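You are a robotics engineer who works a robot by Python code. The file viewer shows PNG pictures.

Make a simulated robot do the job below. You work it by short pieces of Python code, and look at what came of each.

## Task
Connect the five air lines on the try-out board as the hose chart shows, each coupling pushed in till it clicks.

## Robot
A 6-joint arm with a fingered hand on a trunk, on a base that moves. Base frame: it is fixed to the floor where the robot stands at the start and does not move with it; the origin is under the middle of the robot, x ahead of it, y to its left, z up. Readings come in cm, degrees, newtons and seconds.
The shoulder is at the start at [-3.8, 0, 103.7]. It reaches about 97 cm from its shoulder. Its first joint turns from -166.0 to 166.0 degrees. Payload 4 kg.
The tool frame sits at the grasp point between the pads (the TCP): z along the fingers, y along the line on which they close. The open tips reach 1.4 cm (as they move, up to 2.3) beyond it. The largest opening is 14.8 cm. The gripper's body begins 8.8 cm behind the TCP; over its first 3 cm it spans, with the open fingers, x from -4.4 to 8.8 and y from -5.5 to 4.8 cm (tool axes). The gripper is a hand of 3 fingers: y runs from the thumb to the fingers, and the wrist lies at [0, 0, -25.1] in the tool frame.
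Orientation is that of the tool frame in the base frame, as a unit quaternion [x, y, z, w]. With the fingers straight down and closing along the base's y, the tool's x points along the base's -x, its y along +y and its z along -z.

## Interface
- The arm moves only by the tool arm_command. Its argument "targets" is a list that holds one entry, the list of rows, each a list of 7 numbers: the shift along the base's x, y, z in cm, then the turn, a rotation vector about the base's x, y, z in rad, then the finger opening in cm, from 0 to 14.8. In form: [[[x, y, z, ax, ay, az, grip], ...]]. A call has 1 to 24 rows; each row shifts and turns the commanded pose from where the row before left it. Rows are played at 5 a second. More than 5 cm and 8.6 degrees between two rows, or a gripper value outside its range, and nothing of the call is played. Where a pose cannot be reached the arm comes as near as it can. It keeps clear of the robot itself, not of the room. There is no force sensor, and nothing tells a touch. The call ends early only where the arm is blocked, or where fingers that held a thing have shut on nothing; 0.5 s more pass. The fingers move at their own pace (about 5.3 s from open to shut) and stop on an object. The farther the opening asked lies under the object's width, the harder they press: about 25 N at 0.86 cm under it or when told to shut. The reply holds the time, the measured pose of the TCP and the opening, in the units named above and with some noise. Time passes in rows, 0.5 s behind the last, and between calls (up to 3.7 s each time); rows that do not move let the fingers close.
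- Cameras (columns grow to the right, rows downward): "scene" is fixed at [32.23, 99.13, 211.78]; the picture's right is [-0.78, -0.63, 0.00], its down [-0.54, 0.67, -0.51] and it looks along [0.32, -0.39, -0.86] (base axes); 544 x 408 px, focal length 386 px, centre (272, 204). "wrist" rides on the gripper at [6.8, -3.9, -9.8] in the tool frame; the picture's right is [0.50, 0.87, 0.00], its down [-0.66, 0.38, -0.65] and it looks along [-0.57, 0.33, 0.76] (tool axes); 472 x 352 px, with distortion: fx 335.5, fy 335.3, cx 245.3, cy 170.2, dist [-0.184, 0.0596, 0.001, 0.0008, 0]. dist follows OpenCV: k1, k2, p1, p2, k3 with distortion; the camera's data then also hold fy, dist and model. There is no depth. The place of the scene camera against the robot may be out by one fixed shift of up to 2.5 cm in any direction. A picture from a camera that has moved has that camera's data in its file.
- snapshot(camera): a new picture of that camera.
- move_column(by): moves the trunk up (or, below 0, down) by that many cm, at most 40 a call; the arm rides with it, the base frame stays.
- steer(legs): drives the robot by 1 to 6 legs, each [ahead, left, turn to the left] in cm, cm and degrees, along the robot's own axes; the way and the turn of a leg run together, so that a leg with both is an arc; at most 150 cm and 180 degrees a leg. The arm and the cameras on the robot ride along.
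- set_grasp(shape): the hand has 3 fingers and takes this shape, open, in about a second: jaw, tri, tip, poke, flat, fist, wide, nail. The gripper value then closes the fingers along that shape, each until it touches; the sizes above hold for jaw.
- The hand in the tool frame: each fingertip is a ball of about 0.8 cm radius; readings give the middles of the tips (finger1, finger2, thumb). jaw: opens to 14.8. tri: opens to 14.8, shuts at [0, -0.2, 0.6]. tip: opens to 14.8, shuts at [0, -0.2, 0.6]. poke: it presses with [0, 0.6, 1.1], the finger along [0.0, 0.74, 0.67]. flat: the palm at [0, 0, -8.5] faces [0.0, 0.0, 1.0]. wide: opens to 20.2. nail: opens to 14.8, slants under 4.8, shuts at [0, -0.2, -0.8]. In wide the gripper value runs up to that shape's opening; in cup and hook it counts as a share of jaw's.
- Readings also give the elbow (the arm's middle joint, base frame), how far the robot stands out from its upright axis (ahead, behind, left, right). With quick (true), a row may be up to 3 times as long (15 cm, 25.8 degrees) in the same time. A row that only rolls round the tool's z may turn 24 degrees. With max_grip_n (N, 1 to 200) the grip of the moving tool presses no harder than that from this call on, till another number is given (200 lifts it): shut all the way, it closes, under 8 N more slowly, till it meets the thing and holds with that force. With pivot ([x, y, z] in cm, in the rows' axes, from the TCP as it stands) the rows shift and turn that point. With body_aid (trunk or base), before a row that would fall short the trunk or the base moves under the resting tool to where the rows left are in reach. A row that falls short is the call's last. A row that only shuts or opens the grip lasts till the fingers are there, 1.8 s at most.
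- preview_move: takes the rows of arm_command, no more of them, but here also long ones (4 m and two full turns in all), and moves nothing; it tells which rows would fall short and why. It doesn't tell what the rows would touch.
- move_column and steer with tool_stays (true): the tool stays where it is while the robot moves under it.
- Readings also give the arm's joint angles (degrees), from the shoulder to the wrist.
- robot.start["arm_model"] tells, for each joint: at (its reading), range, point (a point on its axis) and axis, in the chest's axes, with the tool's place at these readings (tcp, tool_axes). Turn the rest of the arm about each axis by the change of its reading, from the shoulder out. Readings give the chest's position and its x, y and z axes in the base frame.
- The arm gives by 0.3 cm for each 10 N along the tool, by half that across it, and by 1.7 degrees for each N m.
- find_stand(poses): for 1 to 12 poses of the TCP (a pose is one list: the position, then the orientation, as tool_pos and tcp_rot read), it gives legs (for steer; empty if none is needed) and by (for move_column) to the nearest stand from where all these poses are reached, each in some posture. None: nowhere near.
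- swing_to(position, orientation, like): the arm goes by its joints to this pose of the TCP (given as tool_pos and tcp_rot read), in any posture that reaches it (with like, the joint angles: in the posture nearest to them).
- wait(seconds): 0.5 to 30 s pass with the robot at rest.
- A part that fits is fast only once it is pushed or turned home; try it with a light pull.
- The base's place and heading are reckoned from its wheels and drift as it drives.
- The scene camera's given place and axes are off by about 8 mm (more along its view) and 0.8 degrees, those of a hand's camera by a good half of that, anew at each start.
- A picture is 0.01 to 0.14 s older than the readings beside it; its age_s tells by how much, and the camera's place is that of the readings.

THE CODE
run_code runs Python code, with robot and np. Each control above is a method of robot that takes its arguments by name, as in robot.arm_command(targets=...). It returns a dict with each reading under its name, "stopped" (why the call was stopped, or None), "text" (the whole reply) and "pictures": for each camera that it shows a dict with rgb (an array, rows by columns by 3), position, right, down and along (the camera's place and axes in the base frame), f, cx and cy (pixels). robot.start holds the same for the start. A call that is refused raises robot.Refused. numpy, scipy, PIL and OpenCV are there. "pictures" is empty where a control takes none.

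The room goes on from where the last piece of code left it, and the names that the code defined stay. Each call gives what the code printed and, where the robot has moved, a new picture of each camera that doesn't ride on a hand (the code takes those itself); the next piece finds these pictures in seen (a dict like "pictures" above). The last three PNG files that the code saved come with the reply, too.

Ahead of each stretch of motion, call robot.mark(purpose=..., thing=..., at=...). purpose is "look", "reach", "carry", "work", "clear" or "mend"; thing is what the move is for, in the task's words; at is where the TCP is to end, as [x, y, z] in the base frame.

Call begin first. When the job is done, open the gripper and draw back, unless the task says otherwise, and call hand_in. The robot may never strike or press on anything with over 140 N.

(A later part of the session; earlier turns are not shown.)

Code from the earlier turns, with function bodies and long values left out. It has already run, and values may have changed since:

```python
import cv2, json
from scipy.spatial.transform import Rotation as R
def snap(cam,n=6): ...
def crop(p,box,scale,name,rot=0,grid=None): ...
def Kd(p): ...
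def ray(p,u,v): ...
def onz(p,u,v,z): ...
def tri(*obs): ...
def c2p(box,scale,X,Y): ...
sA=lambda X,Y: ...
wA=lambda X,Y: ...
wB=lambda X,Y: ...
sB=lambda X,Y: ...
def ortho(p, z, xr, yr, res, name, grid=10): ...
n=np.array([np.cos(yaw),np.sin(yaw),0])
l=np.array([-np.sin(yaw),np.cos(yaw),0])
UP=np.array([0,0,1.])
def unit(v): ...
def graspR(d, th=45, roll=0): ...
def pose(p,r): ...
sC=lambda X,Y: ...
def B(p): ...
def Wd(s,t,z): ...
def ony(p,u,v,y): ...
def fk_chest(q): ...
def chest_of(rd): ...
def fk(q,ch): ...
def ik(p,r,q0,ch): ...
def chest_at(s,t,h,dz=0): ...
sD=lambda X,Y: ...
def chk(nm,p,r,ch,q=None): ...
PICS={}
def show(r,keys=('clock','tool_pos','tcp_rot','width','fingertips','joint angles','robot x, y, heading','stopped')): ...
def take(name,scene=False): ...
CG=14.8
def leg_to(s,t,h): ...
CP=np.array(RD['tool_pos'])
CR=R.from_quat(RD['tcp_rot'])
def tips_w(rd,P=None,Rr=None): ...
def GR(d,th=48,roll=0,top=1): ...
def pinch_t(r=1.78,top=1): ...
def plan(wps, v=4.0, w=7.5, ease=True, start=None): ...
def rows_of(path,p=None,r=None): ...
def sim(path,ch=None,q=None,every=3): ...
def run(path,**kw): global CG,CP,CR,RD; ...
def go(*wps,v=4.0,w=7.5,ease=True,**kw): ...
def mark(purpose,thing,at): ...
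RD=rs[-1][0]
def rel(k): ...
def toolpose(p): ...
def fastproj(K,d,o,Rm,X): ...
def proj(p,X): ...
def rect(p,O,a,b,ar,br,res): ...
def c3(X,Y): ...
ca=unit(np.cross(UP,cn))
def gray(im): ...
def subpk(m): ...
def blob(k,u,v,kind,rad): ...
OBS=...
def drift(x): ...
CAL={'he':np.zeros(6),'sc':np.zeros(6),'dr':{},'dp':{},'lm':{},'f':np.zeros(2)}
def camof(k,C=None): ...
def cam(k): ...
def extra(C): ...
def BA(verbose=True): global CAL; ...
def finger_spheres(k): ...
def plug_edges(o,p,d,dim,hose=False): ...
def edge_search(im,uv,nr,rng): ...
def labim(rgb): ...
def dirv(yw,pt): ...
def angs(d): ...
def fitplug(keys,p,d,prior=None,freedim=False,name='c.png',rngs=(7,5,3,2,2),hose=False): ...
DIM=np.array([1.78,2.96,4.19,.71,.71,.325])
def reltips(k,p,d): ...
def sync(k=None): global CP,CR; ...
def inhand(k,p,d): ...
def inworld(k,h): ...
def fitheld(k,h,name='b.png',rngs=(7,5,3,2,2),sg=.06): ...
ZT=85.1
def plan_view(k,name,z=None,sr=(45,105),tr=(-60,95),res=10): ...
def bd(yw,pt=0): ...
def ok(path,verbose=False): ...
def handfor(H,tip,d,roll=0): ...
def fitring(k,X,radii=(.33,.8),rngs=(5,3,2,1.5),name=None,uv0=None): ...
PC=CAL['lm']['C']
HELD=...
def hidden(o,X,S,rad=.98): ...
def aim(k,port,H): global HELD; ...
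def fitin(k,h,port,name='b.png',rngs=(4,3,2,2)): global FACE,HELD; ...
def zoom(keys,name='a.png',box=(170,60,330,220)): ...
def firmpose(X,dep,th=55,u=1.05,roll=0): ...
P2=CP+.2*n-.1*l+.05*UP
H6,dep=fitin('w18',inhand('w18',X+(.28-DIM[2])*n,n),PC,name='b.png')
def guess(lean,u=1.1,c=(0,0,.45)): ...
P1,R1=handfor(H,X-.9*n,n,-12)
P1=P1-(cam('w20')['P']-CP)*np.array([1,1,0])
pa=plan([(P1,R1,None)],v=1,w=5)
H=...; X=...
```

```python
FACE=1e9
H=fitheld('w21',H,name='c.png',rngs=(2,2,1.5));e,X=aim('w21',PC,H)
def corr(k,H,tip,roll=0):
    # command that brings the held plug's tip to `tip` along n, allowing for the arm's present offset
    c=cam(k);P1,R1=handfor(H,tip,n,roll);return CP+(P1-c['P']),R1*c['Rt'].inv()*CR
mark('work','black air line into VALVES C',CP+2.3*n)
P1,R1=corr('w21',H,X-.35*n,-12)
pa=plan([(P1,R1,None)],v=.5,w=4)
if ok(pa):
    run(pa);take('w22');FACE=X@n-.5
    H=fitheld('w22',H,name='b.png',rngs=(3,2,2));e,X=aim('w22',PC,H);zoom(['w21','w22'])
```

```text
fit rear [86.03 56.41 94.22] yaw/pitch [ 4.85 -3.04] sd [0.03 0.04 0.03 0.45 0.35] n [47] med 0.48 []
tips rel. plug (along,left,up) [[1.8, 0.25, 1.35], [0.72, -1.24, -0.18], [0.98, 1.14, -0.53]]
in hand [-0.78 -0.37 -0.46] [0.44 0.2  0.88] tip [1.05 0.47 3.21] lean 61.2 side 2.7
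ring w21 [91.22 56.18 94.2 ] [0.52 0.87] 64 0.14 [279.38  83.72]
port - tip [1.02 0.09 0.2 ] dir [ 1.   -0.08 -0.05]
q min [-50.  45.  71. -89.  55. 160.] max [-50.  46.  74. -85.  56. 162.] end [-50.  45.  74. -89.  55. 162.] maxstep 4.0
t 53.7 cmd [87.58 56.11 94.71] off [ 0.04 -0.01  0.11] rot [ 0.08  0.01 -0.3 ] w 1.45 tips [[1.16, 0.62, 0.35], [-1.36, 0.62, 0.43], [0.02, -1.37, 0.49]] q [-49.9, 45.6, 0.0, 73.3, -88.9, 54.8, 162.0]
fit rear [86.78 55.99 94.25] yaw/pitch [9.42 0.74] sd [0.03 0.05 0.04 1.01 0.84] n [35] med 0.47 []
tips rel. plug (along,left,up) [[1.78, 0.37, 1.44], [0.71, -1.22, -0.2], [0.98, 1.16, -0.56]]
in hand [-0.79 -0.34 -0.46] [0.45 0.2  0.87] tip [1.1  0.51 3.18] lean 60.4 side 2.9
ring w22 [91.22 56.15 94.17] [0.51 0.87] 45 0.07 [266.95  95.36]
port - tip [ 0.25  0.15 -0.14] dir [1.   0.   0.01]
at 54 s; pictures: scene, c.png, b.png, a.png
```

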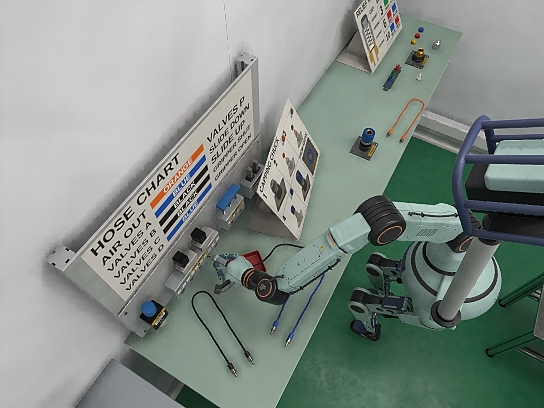

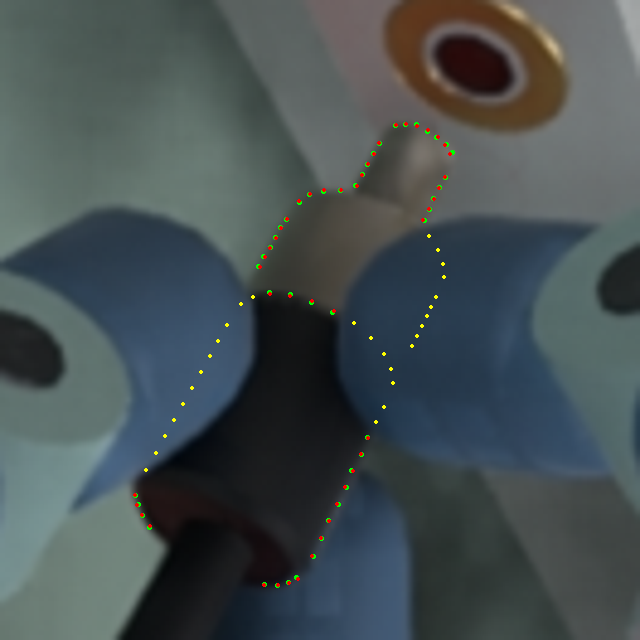

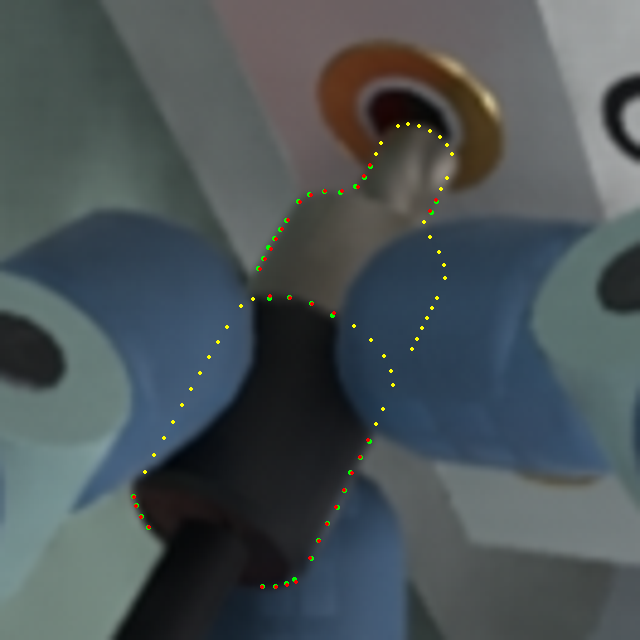

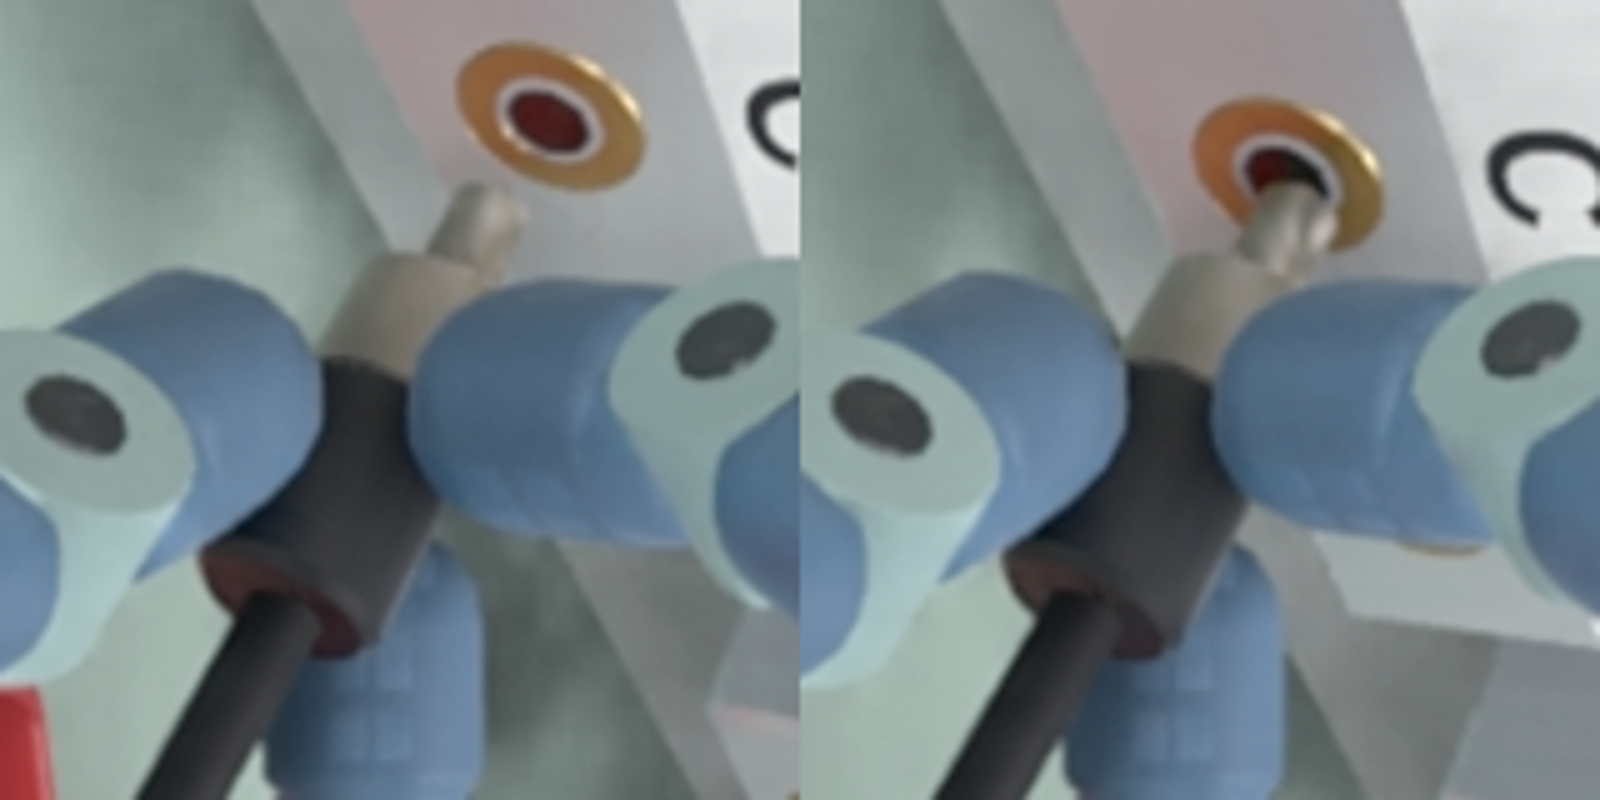

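```python
P0=CP+e
run([(P0-.2*n,CR,CG),(P0+.05*n,CR,CG),(P0+.3*n,CR,CG),(P0+.55*n,CR,CG)])
take('w23');H7,dep=fitin('w23',H,PC,name='b.png');ks=['w23']
if dep>.15:
    run([(P0+.8*n,CR,CG),(P0+1.05*n,CR,CG)])
    take('w24');H7,dep=fitin('w24',H7,PC,name='c.png');ks.append('w24')
zoom(ks)
```

```text
t 55.0 cmd [88.38 56.26 94.57] off [-0.2   0.19  0.02] rot [ 0.04 -0.04 -0.45] w 1.55 tips [[1.16, 0.62, 0.35], [-1.36, 0.62, 0.43], [-0.03, -1.37, 0.52]] q [-49.6, 46.8, 0.0, 71.2, -88.3, 54.6, 160.8]
ring w23 [91.22 56.1  94.13] [0.49 0.89] 22 0.55 [268.35 110.36]
fit rear [87.3  56.26 94.08] yaw/pitch [ 7.41 -0.48] sd [0.04 0.06 0.05 1.07 0.87] n [34] med 0.43 []
tips rel. plug (along,left,up) [[1.81, 0.44, 1.43], [0.83, -1.18, -0.24], [1.03, 1.17, -0.64]]
DEPTH 0.27 rear rel. port [-3.92  0.16 -0.05]
t 56.2 cmd [88.88 56.26 94.57] off [-0.52  0.08  0.06] rot [ 0.08  0.01 -0.3 ] w 1.52 tips [[0.95, 0.49, 0.39], [-1.29, 0.59, 0.51], [-0.03, -1.37, 0.52]] q [-49.3, 47.1, 0.0, 70.4, -88.1, 54.3, 160.3]
ring w24 [91.22 55.97 94.21] [0.5  0.91] 16 0.17 [264.76 116.93]
fit rear [87.62 56.23 94.22] yaw/pitch [ 6.65 -0.93] sd [0.04 0.06 0.05 1.09 0.91] n [29] med 0.39 []
tips rel. plug (along,left,up) [[1.72, 0.4, 1.22], [0.95, -1.13, -0.23], [1.03, 1.16, -0.62]]
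DEPTH 0.58 rear rel. port [-3.6   0.26  0.01]
at 56 s; pictures: scene, b.png, c.png, a.png
```

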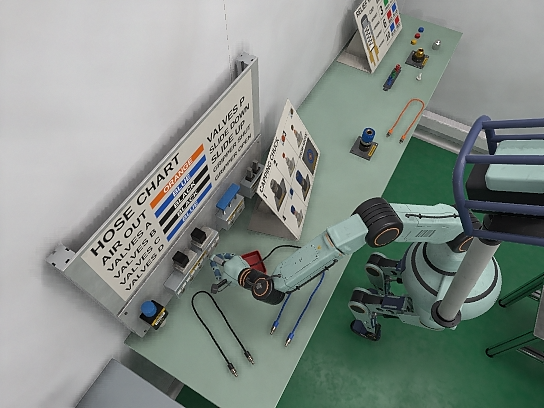

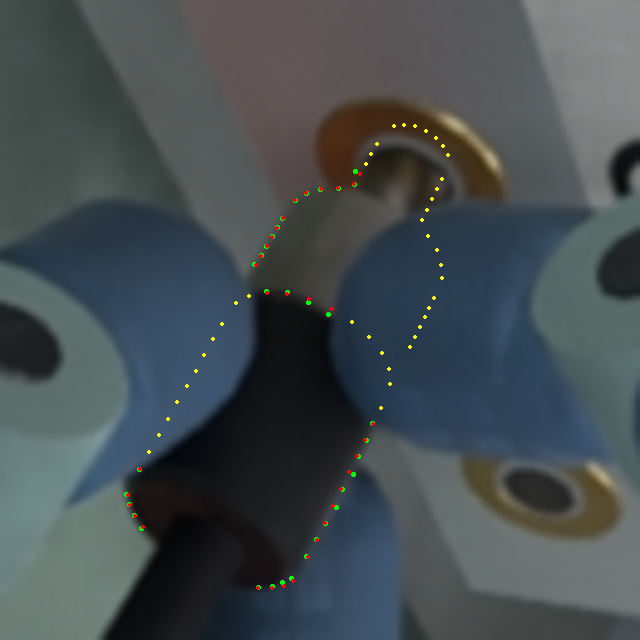

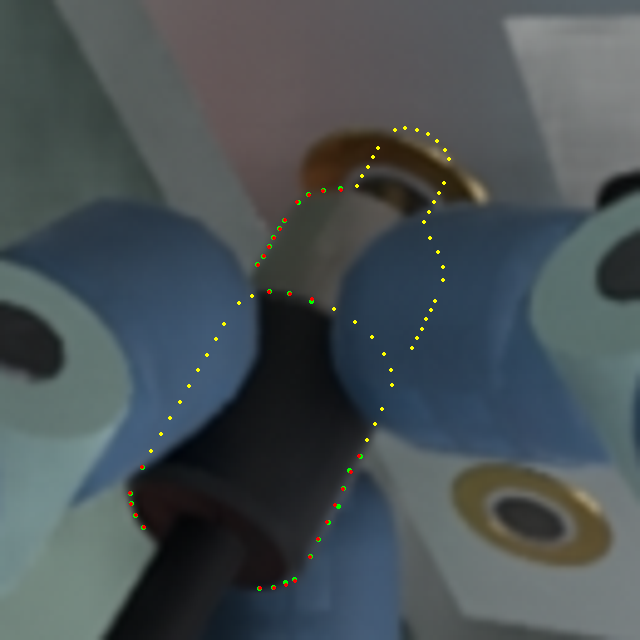

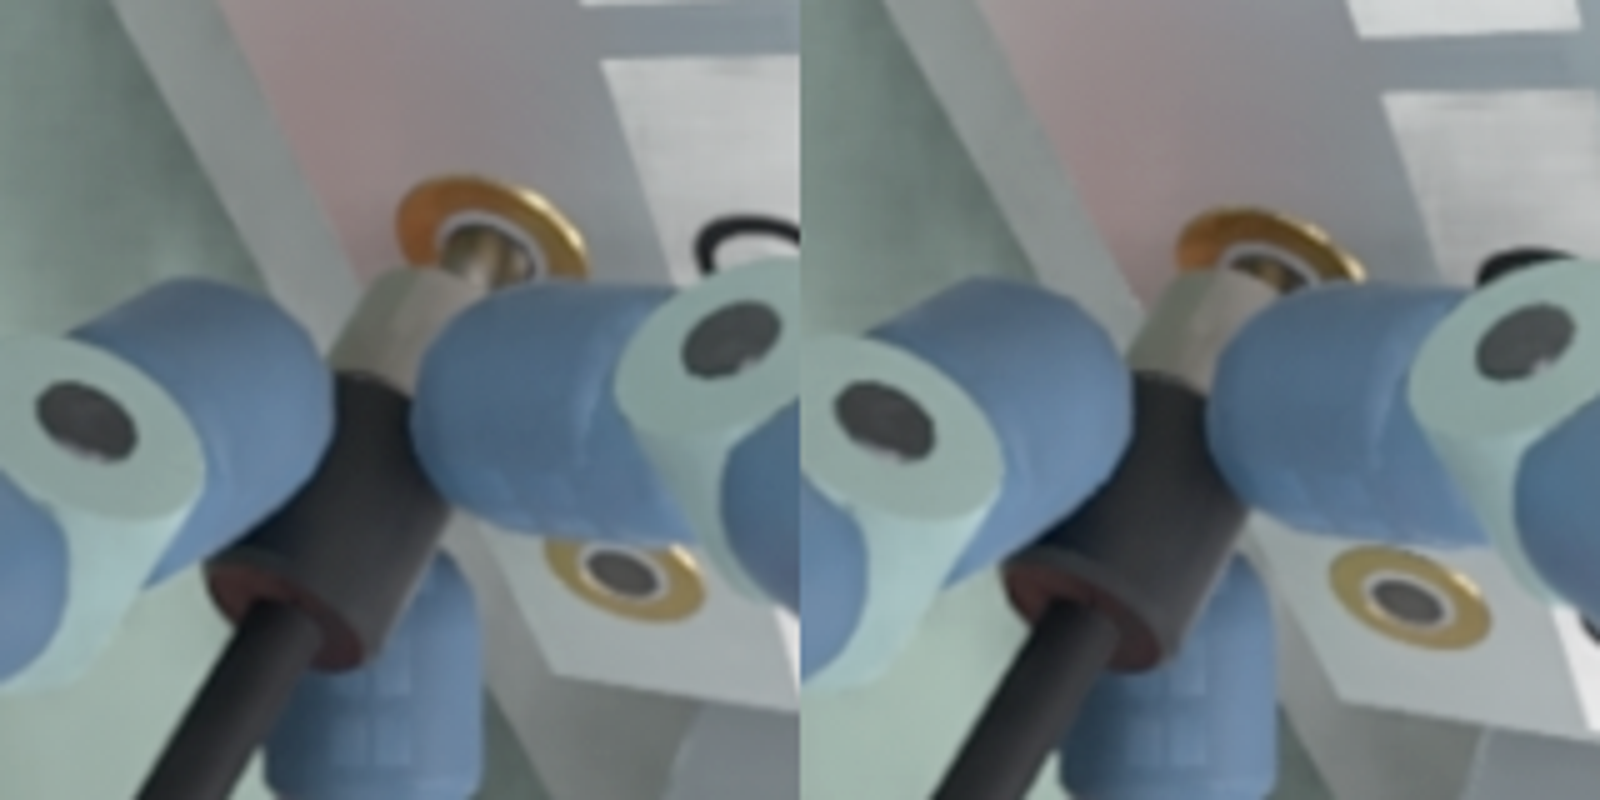

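```python
def adv(k,k0,nm,H):
    # advance along n between two pictures from a neighbouring ring
    global HELD
    HELD=H;m0,X0=fitring(k0,CAL['lm'][nm],radii=(.51,.89));m1,X1=fitring(k,CAL['lm'][nm],radii=(.51,.89));c=cam(k0)
    J=(proj(c,X0-.5*n)-proj(c,X0))/.5;a=(m1-m0)@J/(J@J);print('advance %.2f'%a,'across px',(m1-m0-a*J).round(1));return a
P0=P0-.1*l;ks=[]
for i,dd in enumerate((1.5,1.9)):
    run([(P0+(dd-.2)*n,CR,CG),(P0+dd*n,CR,CG)]);k='w%d'%(25+i);take(k);ks.append(k)
    FACE=X@n-.3;H7=fitheld(k,H7,name=None,rngs=(3,2,2));adv(k,'w24','D',H7);pw,dw=inworld(k,H7);print('depth',(pw+DIM[2]*dw-X)@n)
zoom(ks)
```

```text
t 57.1 cmd [89.33 56.16 94.57] off [-0.66  0.33  0.04] rot [-0.04  0.17 -0.15] w 1.63 tips [[0.95, 0.49, 0.39], [-1.41, 0.5, 0.47], [-0.06, -1.36, 0.52]] q [-49.1, 47.4, 0.0, 69.7, -87.8, 54.1, 159.5]
fit rear [87.7  56.41 94.2 ] yaw/pitch [ 5.68 -1.62] sd [0.04 0.05 0.05 1.05 0.91] n [30] med 0.43 []
tips rel. plug (along,left,up) [[1.84, 0.34, 1.2], [1.01, -1.22, -0.36], [1.15, 1.05, -0.66]]
in hand [-0.76 -0.42 -0.7 ] [0.38 0.23 0.9 ] tip [0.84 0.53 3.05] lean 63.5 side -0.3
ring w24 [91.19 51.44 94.17] [0.5  0.88] 46 0.06 [291.35 179.53]
ring w25 [91.19 51.48 94.05] [0.5  0.89] 60 0.03 [289.03 183.42]
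advance 0.26 across px [-0.7 -0.3]
depth 0.6640137975795067
t 58.0 cmd [89.73 56.16 94.57] off [-0.65  0.27  0.18] rot [ 0.1   0.16 -0.18] w 1.7 tips [[0.95, 0.49, 0.39], [-1.41, 0.5, 0.47], [-0.06, -1.36, 0.52]] q [-48.8, 47.7, 0.0, 68.9, -87.5, 53.8, 158.9]
fit rear [88.09 56.58 94.44] yaw/pitch [-2.99 -8.15] sd [0.08 0.16 0.13 4.23 3.26] n [21] med 0.46 []
tips rel. plug (along,left,up) [[1.75, 0.4, 1.26], [1.34, -1.27, -0.36], [1.17, 1.0, -0.68]]
in hand [-0.54 -0.52 -0.85] [0.21 0.27 0.94] tip [0.32 0.6  3.09] lean 70.3 side -7.4
ring w24 [91.19 51.44 94.17] [0.5  0.88] 46 0.06 [291.35 179.53]
ring w26 [91.19 51.47 94.13] [0.5  0.89] 64 0.05 [285.94 189.91]
advance 0.69 across px [-1.1 -0.4]
depth 0.9237993371970202
at 58 s; pictures: scene, a.png
```

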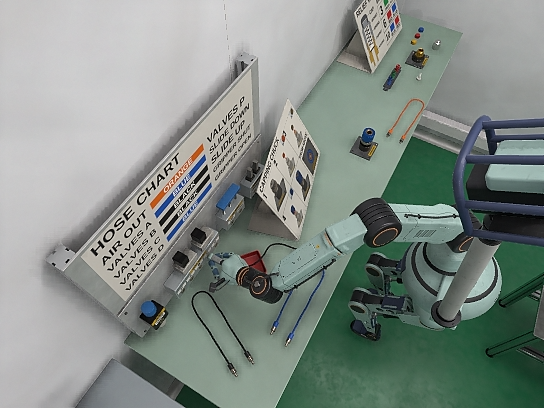

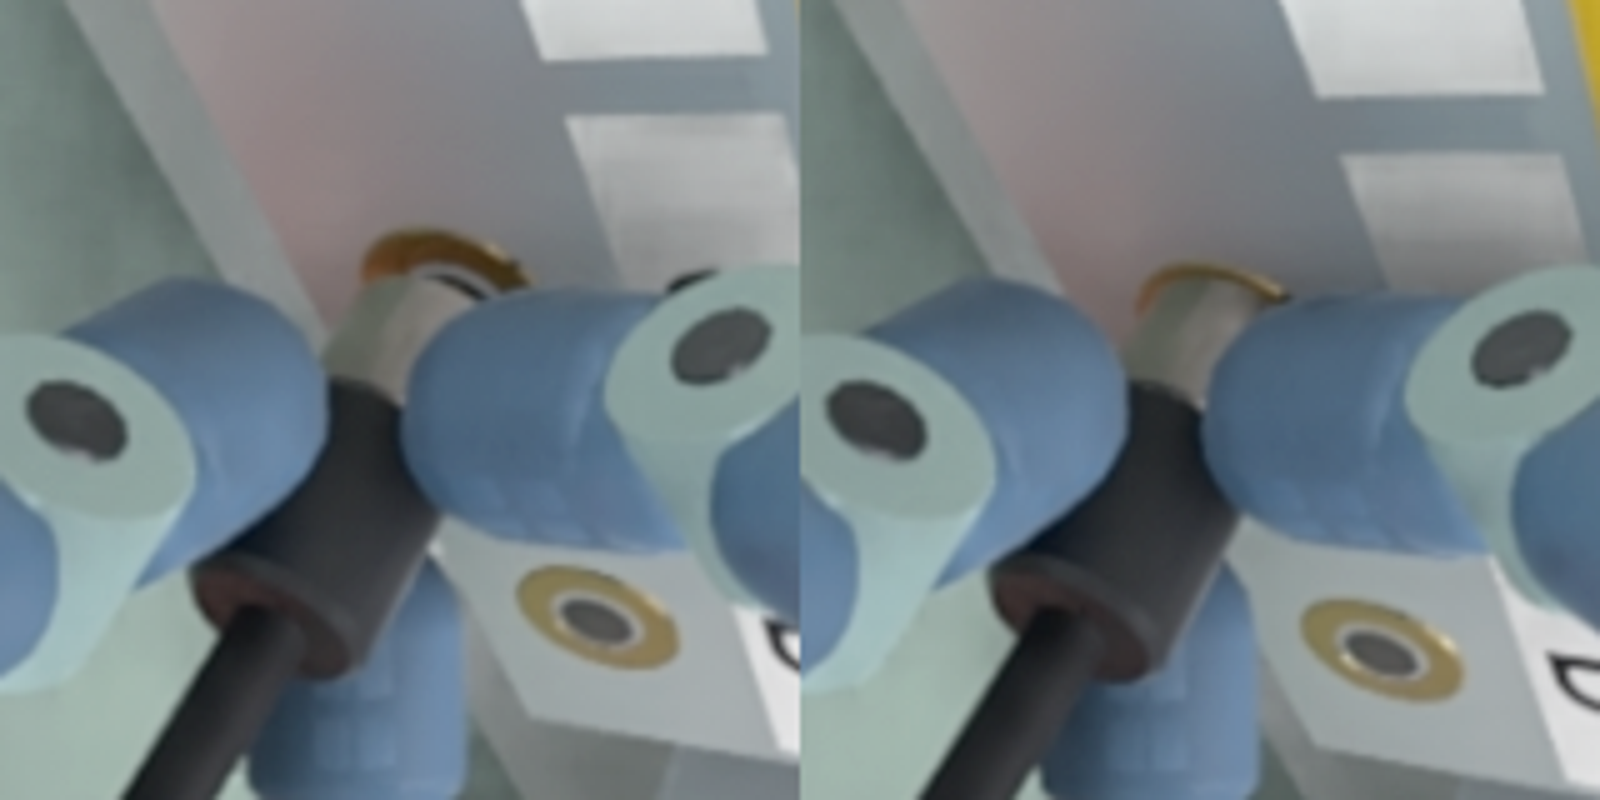

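```python
def shift(k0,k1,box):
    x0,y0,x1,y1=box;a=gray(PICS[k0]['rgb'])[y0:y1,x0:x1];m=14;b=gray(PICS[k1]['rgb'])[y0-m:y1+m,x0-m:x1+m]
    x,y,c=subpk(cv2.matchTemplate(b,a,cv2.TM_CCOEFF_NORMED));return np.array([x-m,y-m]),c
run([(P0+2.1*n,CR,CG),(P0+2.3*n,CR,CG)]);take('w27');adv('w27','w24','D',H)
run([(P0+1.6*n,CR,CG),(P0+1.1*n,CR,CG),(P0+.85*n,CR,CG)]);take('w28');adv('w28','w24','D',H)
zoom(['w26','w27','w28'],box=(190,90,310,210))
```

```text
t 58.9 cmd [90.13 56.16 94.57] off [-0.77  0.26  0.24] rot [ 0.07  0.09 -0.07] w 1.71 tips [[1.03, 0.47, 0.42], [-1.48, 0.47, 0.34], [-0.06, -1.36, 0.52]] q [-48.6, 47.9, 0.0, 68.5, -87.4, 53.6, 158.6]
ring w24 [91.19 51.44 94.17] [0.5  0.88] 46 0.06 [291.35 179.53]
ring w27 [91.19 51.59 94.18] [0.5  0.88] 64 0.02 [284.72 191.53]
advance 0.81 across px [-1.6 -0.6]
t 60.0 cmd [88.68 56.16 94.57] off [0.38 0.22 0.03] rot [ 0.32 -0.29  0.09] w 1.58 tips [[0.98, 0.56, 0.47], [-1.28, 0.72, 0.48], [-0.02, -1.28, 0.45]] q [-48.9, 47.0, 0.0, 70.6, -89.0, 53.8, 160.8]
ring w24 [91.19 51.44 94.17] [0.5  0.88] 46 0.06 [291.35 179.53]
ring w28 [91.19 51.5  94.1 ] [0.51 0.89] 64 0.03 [286.84 186.28]
advance 0.47 across px [-1.6 -0.6]
at 60 s; pictures: scene, a.png
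```

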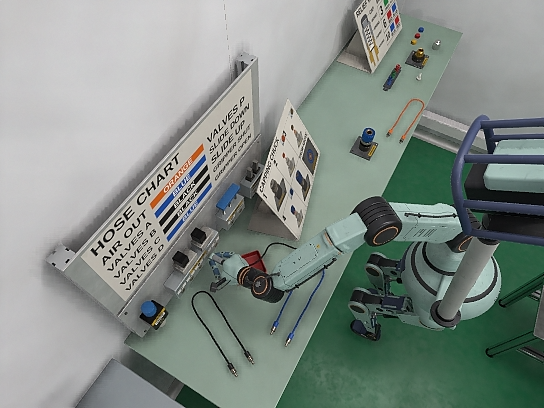

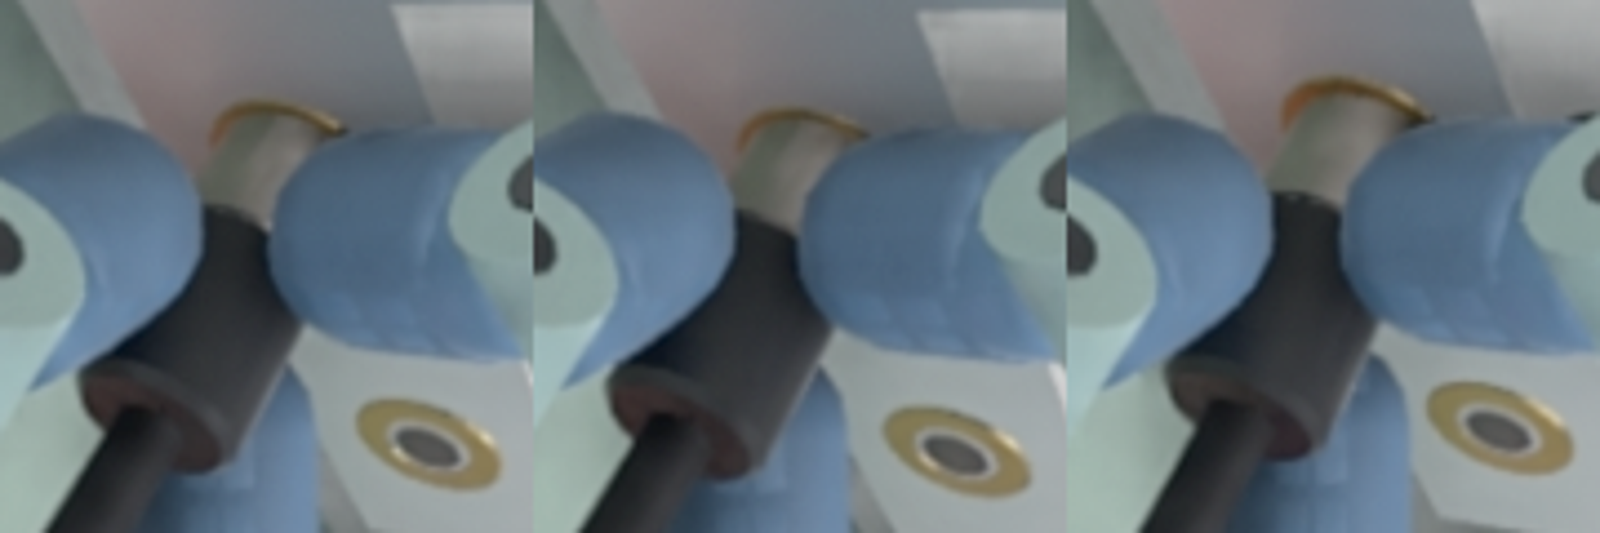

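```python
mark('clear','black air line',Wd(80,54,106))
Pn=P0+1.25*n
run([(Pn,CR,3.2),(Pn,CR,3.2),(Pn-.3*n+.4*UP,CR,3.2),(Pn-1.2*n+1.6*UP,CR,3.2)])
take('w29');Hs,dep=fitin('w29',inhand('w29',X+(1.2-DIM[2])*n,n),PC,name='b.png')
pa=plan([(Wd(84,55.5,101),GR(n,52,-6),6),(Wd(79,53,107),GR(bd(8),48),9)])
if ok(pa): run(pa)
p=take('w30',True);crop(p,(0,0,472,352),3,'a.png',grid=20)
g=tri((cam('w13'),*c3(958,732)),(cam('w14'),*c3(1020,842)),(cam('w16'),*c3(975,885)));print('gusset foot',B(g[0]),g[1])
rl=tri((cam('w13'),*c3(855,637)),(cam('w14'),*c3(901,762)),(cam('w16'),*c3(848,810)));print('rear left',B(rl[0]),rl[1])
gf=onz(cam('w13'),*c3(958,732),ZT+.3);print(B(gf),B(onz(cam('w13'),*c3(825,975),ZT+.3)),B(onz(cam('w13'),*c3(855,637),ZT+.3)))
o,r=ray(cam('w13'),*c3(1135,900));print('gusset edge',B(o+r*((gf-o)@ca)/(r@ca)))
plan_view('Sw30','c.png')
```

```text
t 61.2 cmd [87.88 56.16 96.17] off [-0.16  0.09 -0.04] rot [ 0.06 -0.06 -0.01] w 3.31 tips [[2.06, 1.24, 0.64], [-2.05, 1.24, 0.52], [-0.03, -2.34, 0.55]] q [-49.9, 44.8, 0.0, 72.4, -87.8, 54.7, 159.9]
ring w29 [91.22 56.13 94.18] [0.51 0.88] 18 0.44 [238.65 101.8 ]
fit rear [88.22 56.01 94.12] yaw/pitch [11.33  0.79] sd [0.08 0.1  0.09 2.27 1.86] n [35] med 0.51 []
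tips rel. plug (along,left,up) [[1.4, 0.47, 3.82], [-0.63, -2.02, 1.26], [-0.3, 1.98, 0.35]]
DEPTH 1.19 rear rel. port [-3.   -0.11 -0.06]
q min [-51.  18.  74. -85.  40. 142.] max [-50.  42.  92. -64.  53. 158.] end [-50.  18.  92. -64.  40. 142.] maxstep 7.0
t 62.8 cmd [ 79.  53. 107.] off [-0.06  0.01  0.16] rot [ 0.12  0.05 -0.01] w 8.89 tips [[4.62, 2.6, 0.57], [-4.66, 2.57, 0.65], [0.0, -5.32, 0.64]] q [-50.2, 18.1, 0.0, 91.5, -64.0, 40.5, 142.0]
gusset foot [89.16 29.05 85.35] [0.02, 0.04, 0.04]
rear left [88.06 37.43 85.11] [0.01, 0.02, 0.02]
[89.14 29.09 85.4 ] [77.73 26.43 85.4 ] [87.95 37.72 85.4 ]
gusset edge [86.52 28.35 95.59]
at 63 s; pictures: scene, b.png, a.png, c.png
```

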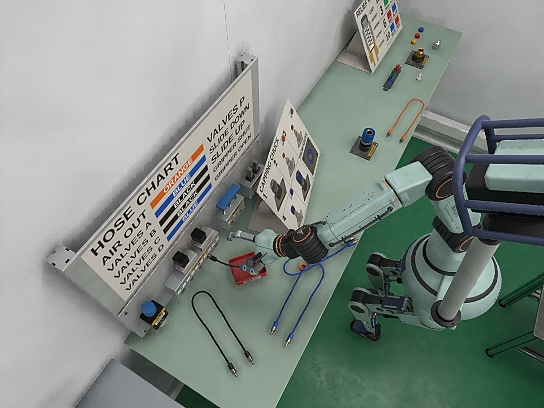

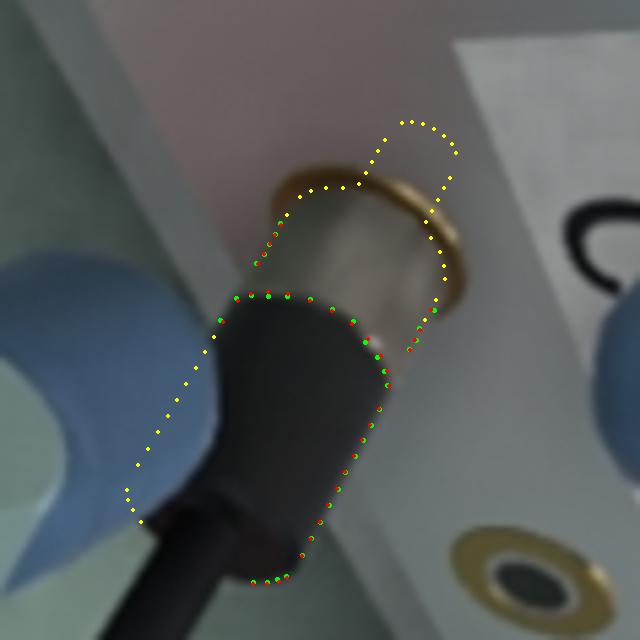

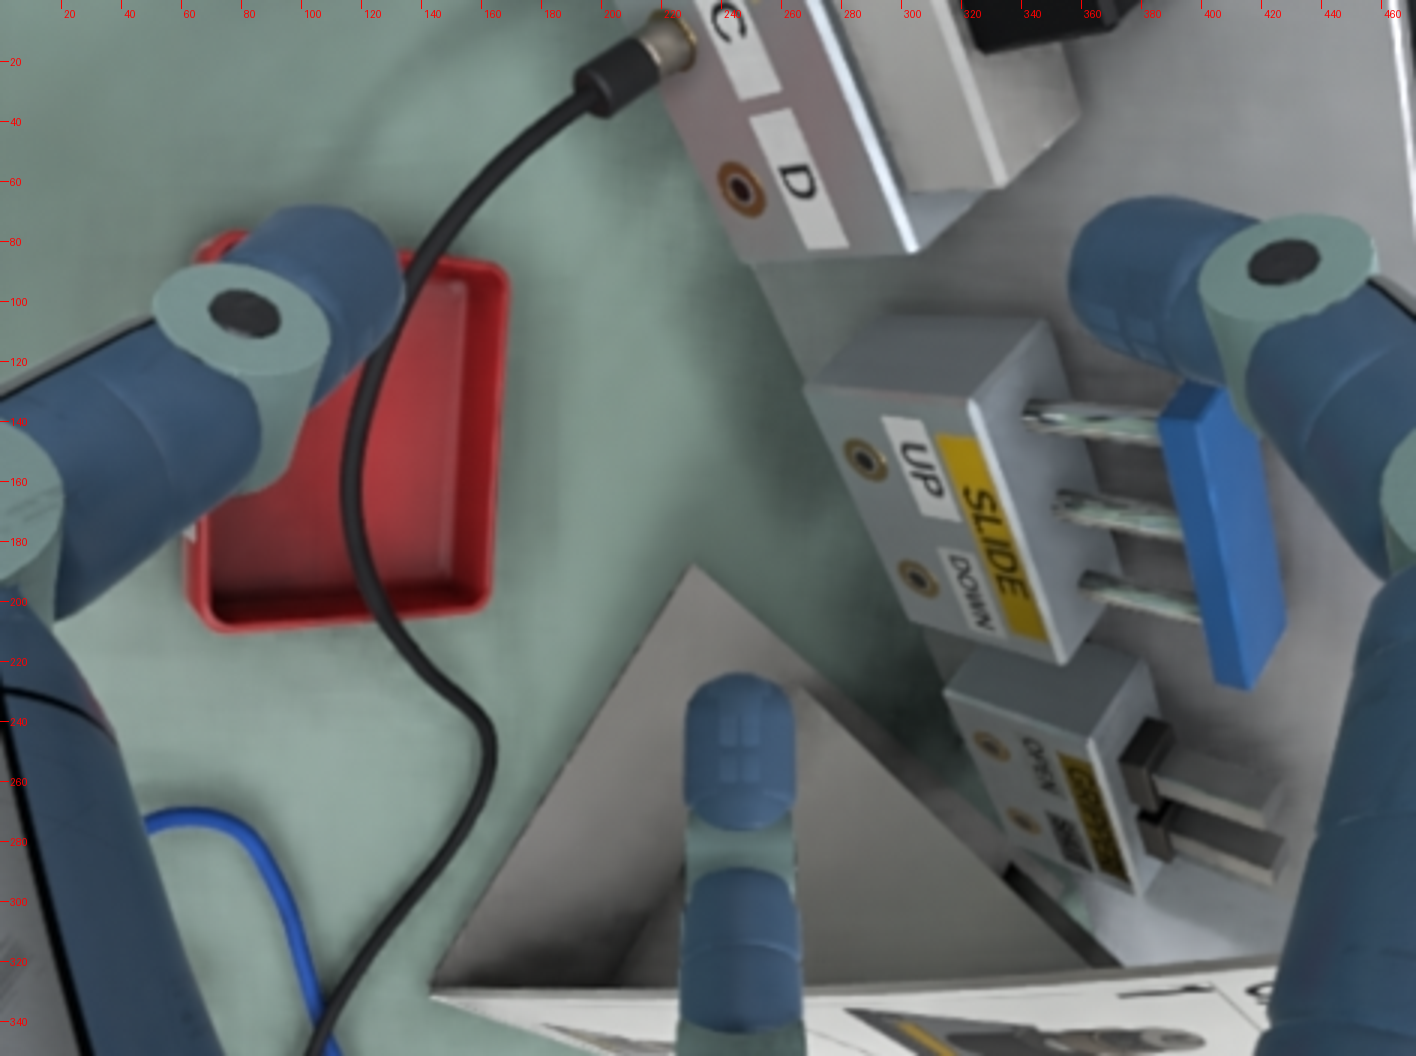

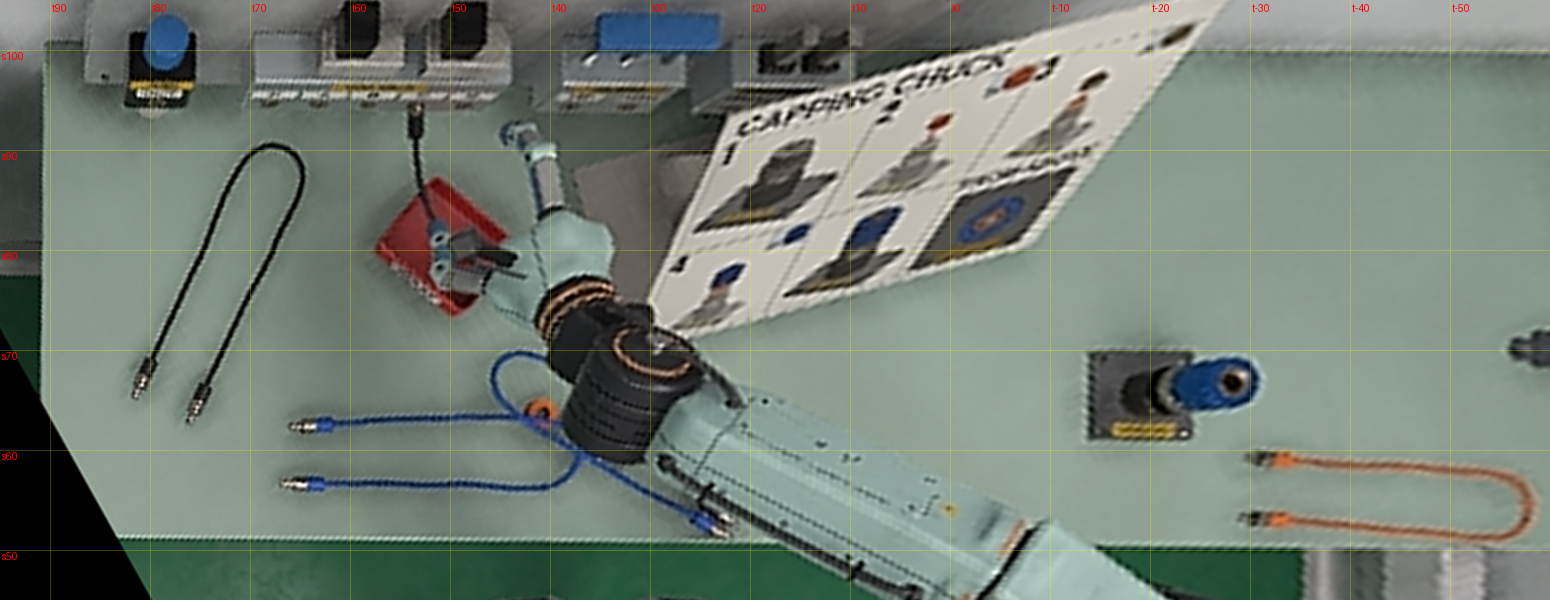

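```python
Xc=np.array([v for k,v in CAL['lm'].items() if k.startswith('card')]);CO=Xc.mean(0);cn=np.linalg.svd(Xc-CO)[2][2];cn*=np.sign(cn[2])
def onplane(c,uv,O,nn): o,r=ray(c,*uv);return o+r*((O-o)@nn)/(r@nn)
BL0=onplane(cam('w1'),c3(575,115),CO,cn);TL0=onplane(cam('w1'),c3(455,628),CO,cn);BR0=onplane(cam('w0'),(64.5,161.5),CO,cn)
ce=unit(np.cross(UP,cn));cu=np.cross(cn,ce)
print(B(BL0),B(TL0),B(BR0),B(cn),B(ce),B(cu),B(onplane(cam('w30'),c3(430,997),CO,cn)))
HELD=None
for nm,uv in(('UP',(865,459)),('DOWN',(917,579)),('OPEN',(991,746)),('SHUT',(1023,821)),('D',(741,189))):
    m,Xr=fitring('w30',Wd(91.2,0,94),radii=(.51,.89),uv0=c3(*uv),rngs=(2,1.5,1));OBS.append(('w30',nm,*m,.4))
    if nm!='D': CAL['lm'][nm]=Xr
def pushpose(E,yw=5,th=35,side=1):
    Rg=GR(bd(yw),th)*R.from_euler('z',-30,degrees=True)
    return E-Rg.apply(np.array([-.866,.5,0])*7.5+[0,0,-1.8]),Rg
E0=BL0+25.5*cu
Pp,Rp=pushpose(E0);print(B(E0),B(Pp))
pa=plan([(Pp+4*l,Rp,11),(Pp+.8*l,Rp,11)],v=3)
pb_=plan([(Pp-34*l+3*n,Rp,11)],start=pa[-1])
if ok(pa+pb_):
    mark('reach','card in front of the gripper ports',Pp)
    run(pa);p=take('w31',True);crop(p,(0,0,472,352),3,'a.png',grid=20);plan_view('Sw31','c.png')
crop(PICS['w30'],(300,220,400,320),8,'b.png',rot=60)
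```

```text
[69.44 32.66 85.4 ] [ 83.91  36.66 111.42] [80.38 -7.86 85.49] [-0.84 -0.22  0.5 ] [ 0.26 -0.97  0.  ] [0.48 0.13 0.87] [69.3  32.05 84.91]
ring w30 [91.2  41.74 94.05] [0.42 0.88] 64 0.33 [288.01 152.99]
ring w30 [91.2  36.23 93.96] [0.36 0.89] 64 0.12 [305.53 192.65]
ring w30 [91.2  26.46 93.9 ] [0.87 0.89] 64 0.11 [330.08 248.27]
ring w30 [91.2  20.89 93.83] [0.86 0.89] 64 0.12 [340.75 273.24]
ring w30 [91.2  51.66 94.16] [0.49 0.86] 64 0.16 [246.65  62.73]
[ 81.75  35.97 107.49] [ 82.12  43.53 106.01]
q min [-49.   4.  83. -61.  28.   9.] max [  6.  20. 103.  15.  45. 136.] end [  6.   5. 102.  15.  29.   9.] maxstep 14.0
t 64.6 cmd [ 82.12  44.33 106.01] off [-0.13  0.12  0.08] rot [ 0.36  0.06 -0.04] w 10.82 tips [[5.44, 3.08, 0.59], [-5.42, 3.08, 0.6], [-0.06, -6.27, 0.6]] q [-38.6, 16.2, 0.0, 87.4, -36.6, 42.5, 83.4]
at 65 s; pictures: scene, a.png, c.png, b.png
```

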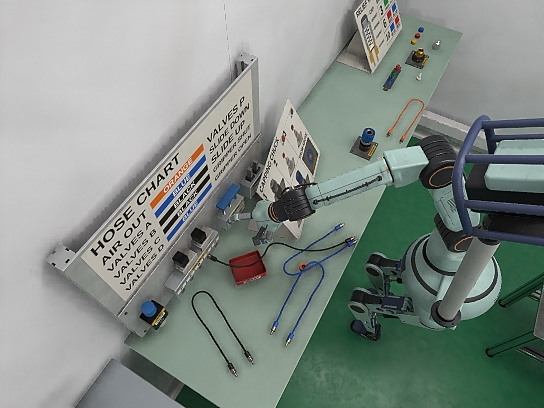

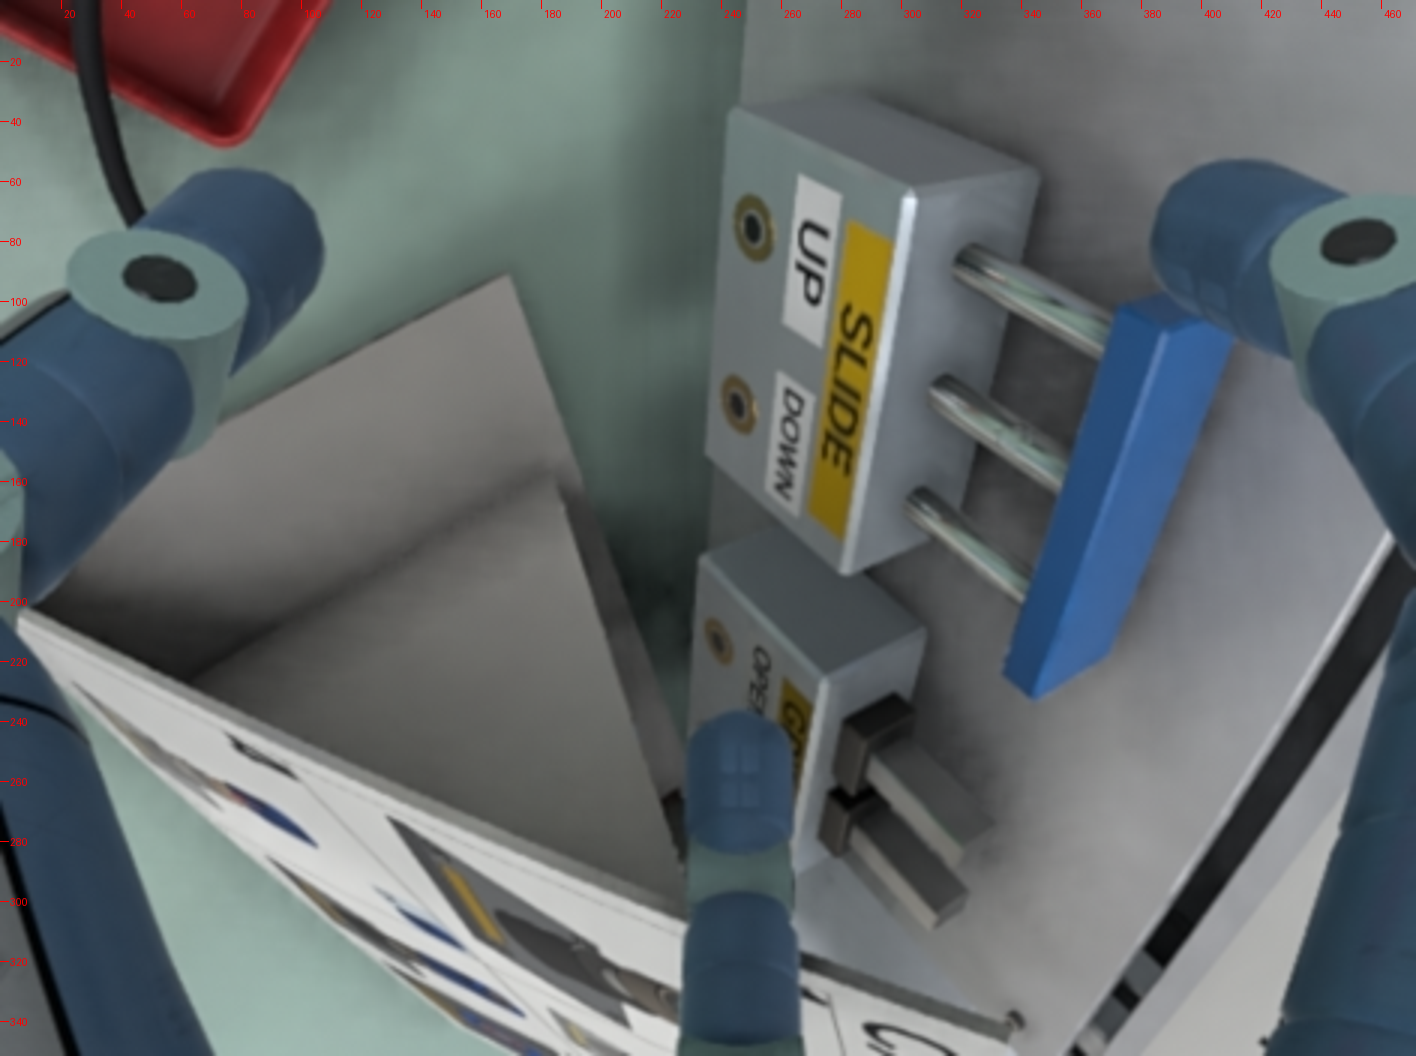

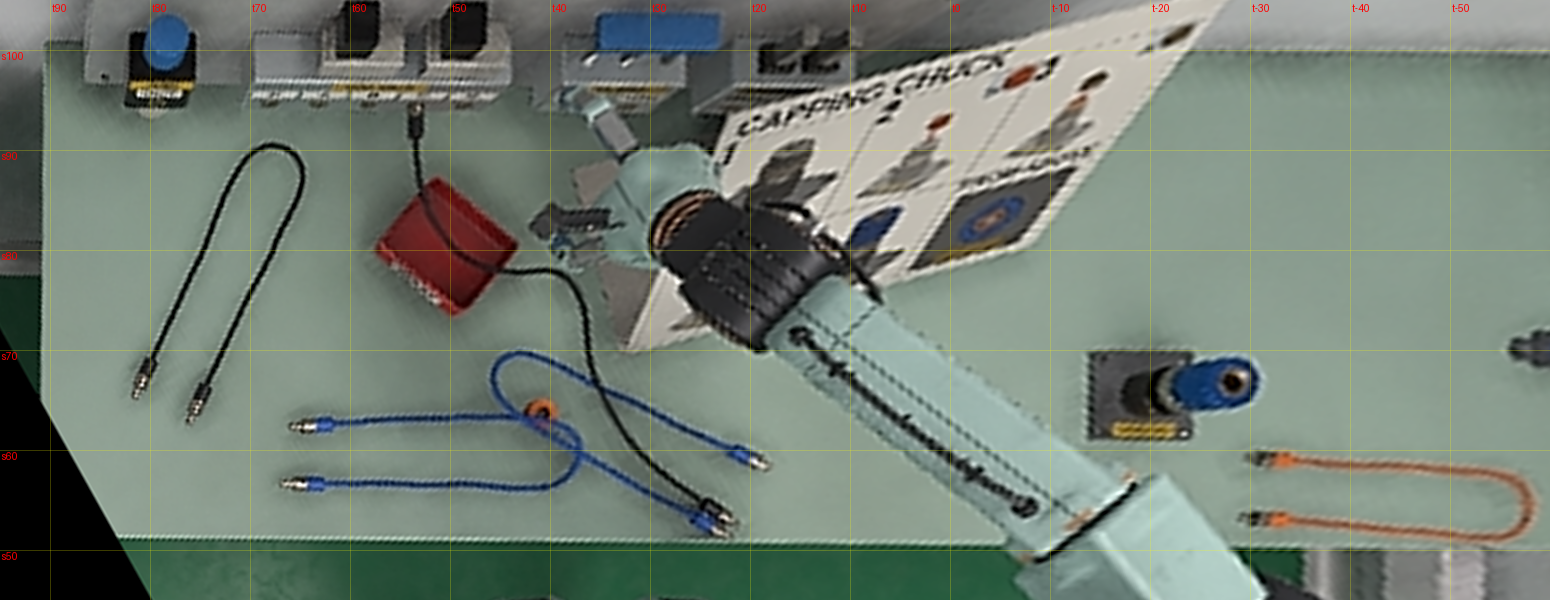

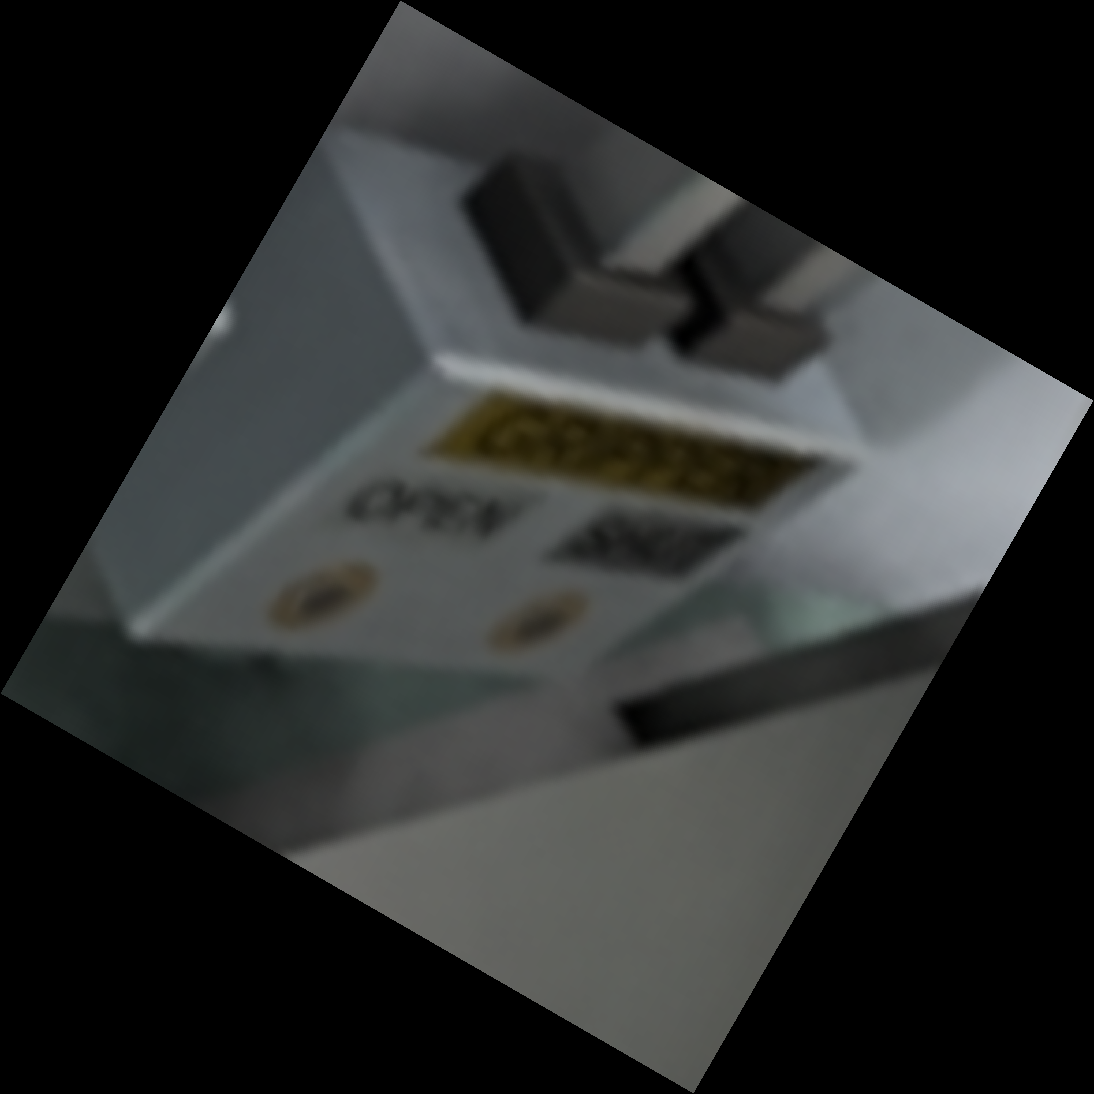

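```python
mark('work','card in front of the gripper ports',Pp-28*l+2*n)
run([(Pp+.2*l,Rp,11),(Pp-.4*l,Rp,11),(Pp-1.2*l,Rp,11)])
p=take('w32',True);crop(p,(0,0,472,352),2,'a.png',grid=20)
print('card in wrist',shift('w31','w32',(120,265,200,330)),'base corner',shift('w31','w32',(150,80,190,120)),'slide',shift('w31','w32',(240,60,290,150)))
print('card in scene',shift('Sw31','Sw32',(285,110,315,175)))
print(B(onz(cam('w31'),*c3(510,273),85.3)))
s_,_=shift('w31','w32',(155,80,185,110));print(B(onz(cam('w32'),*(np.array(c3(510,273))+s_),85.3)))
```

```text
t 65.7 cmd [ 82.12  42.33 106.01] off [-0.08  0.07  0.13] rot [ 0.36  0.06 -0.04] w 10.92 tips [[5.44, 3.08, 0.59], [-5.42, 3.08, 0.6], [-0.06, -6.27, 0.6]] q [-36.8, 14.3, 0.0, 90.1, -36.0, 40.8, 82.0]
card in wrist (array([ 0.36, -3.24], dtype=float32), 0.9517229199409485) base corner (array([ 0.41, -4.7 ], dtype=float32), 0.9807762503623962) slide (array([  2.14, -11.39], dtype=float32), 0.47136324644088745)
card in scene (array([ 1.7 , -2.67], dtype=float32), 0.8805891275405884)
[88.05 37.67 85.3 ]
[88.11 36.16 85.3 ]
at 66 s; pictures: scene, a.png
```

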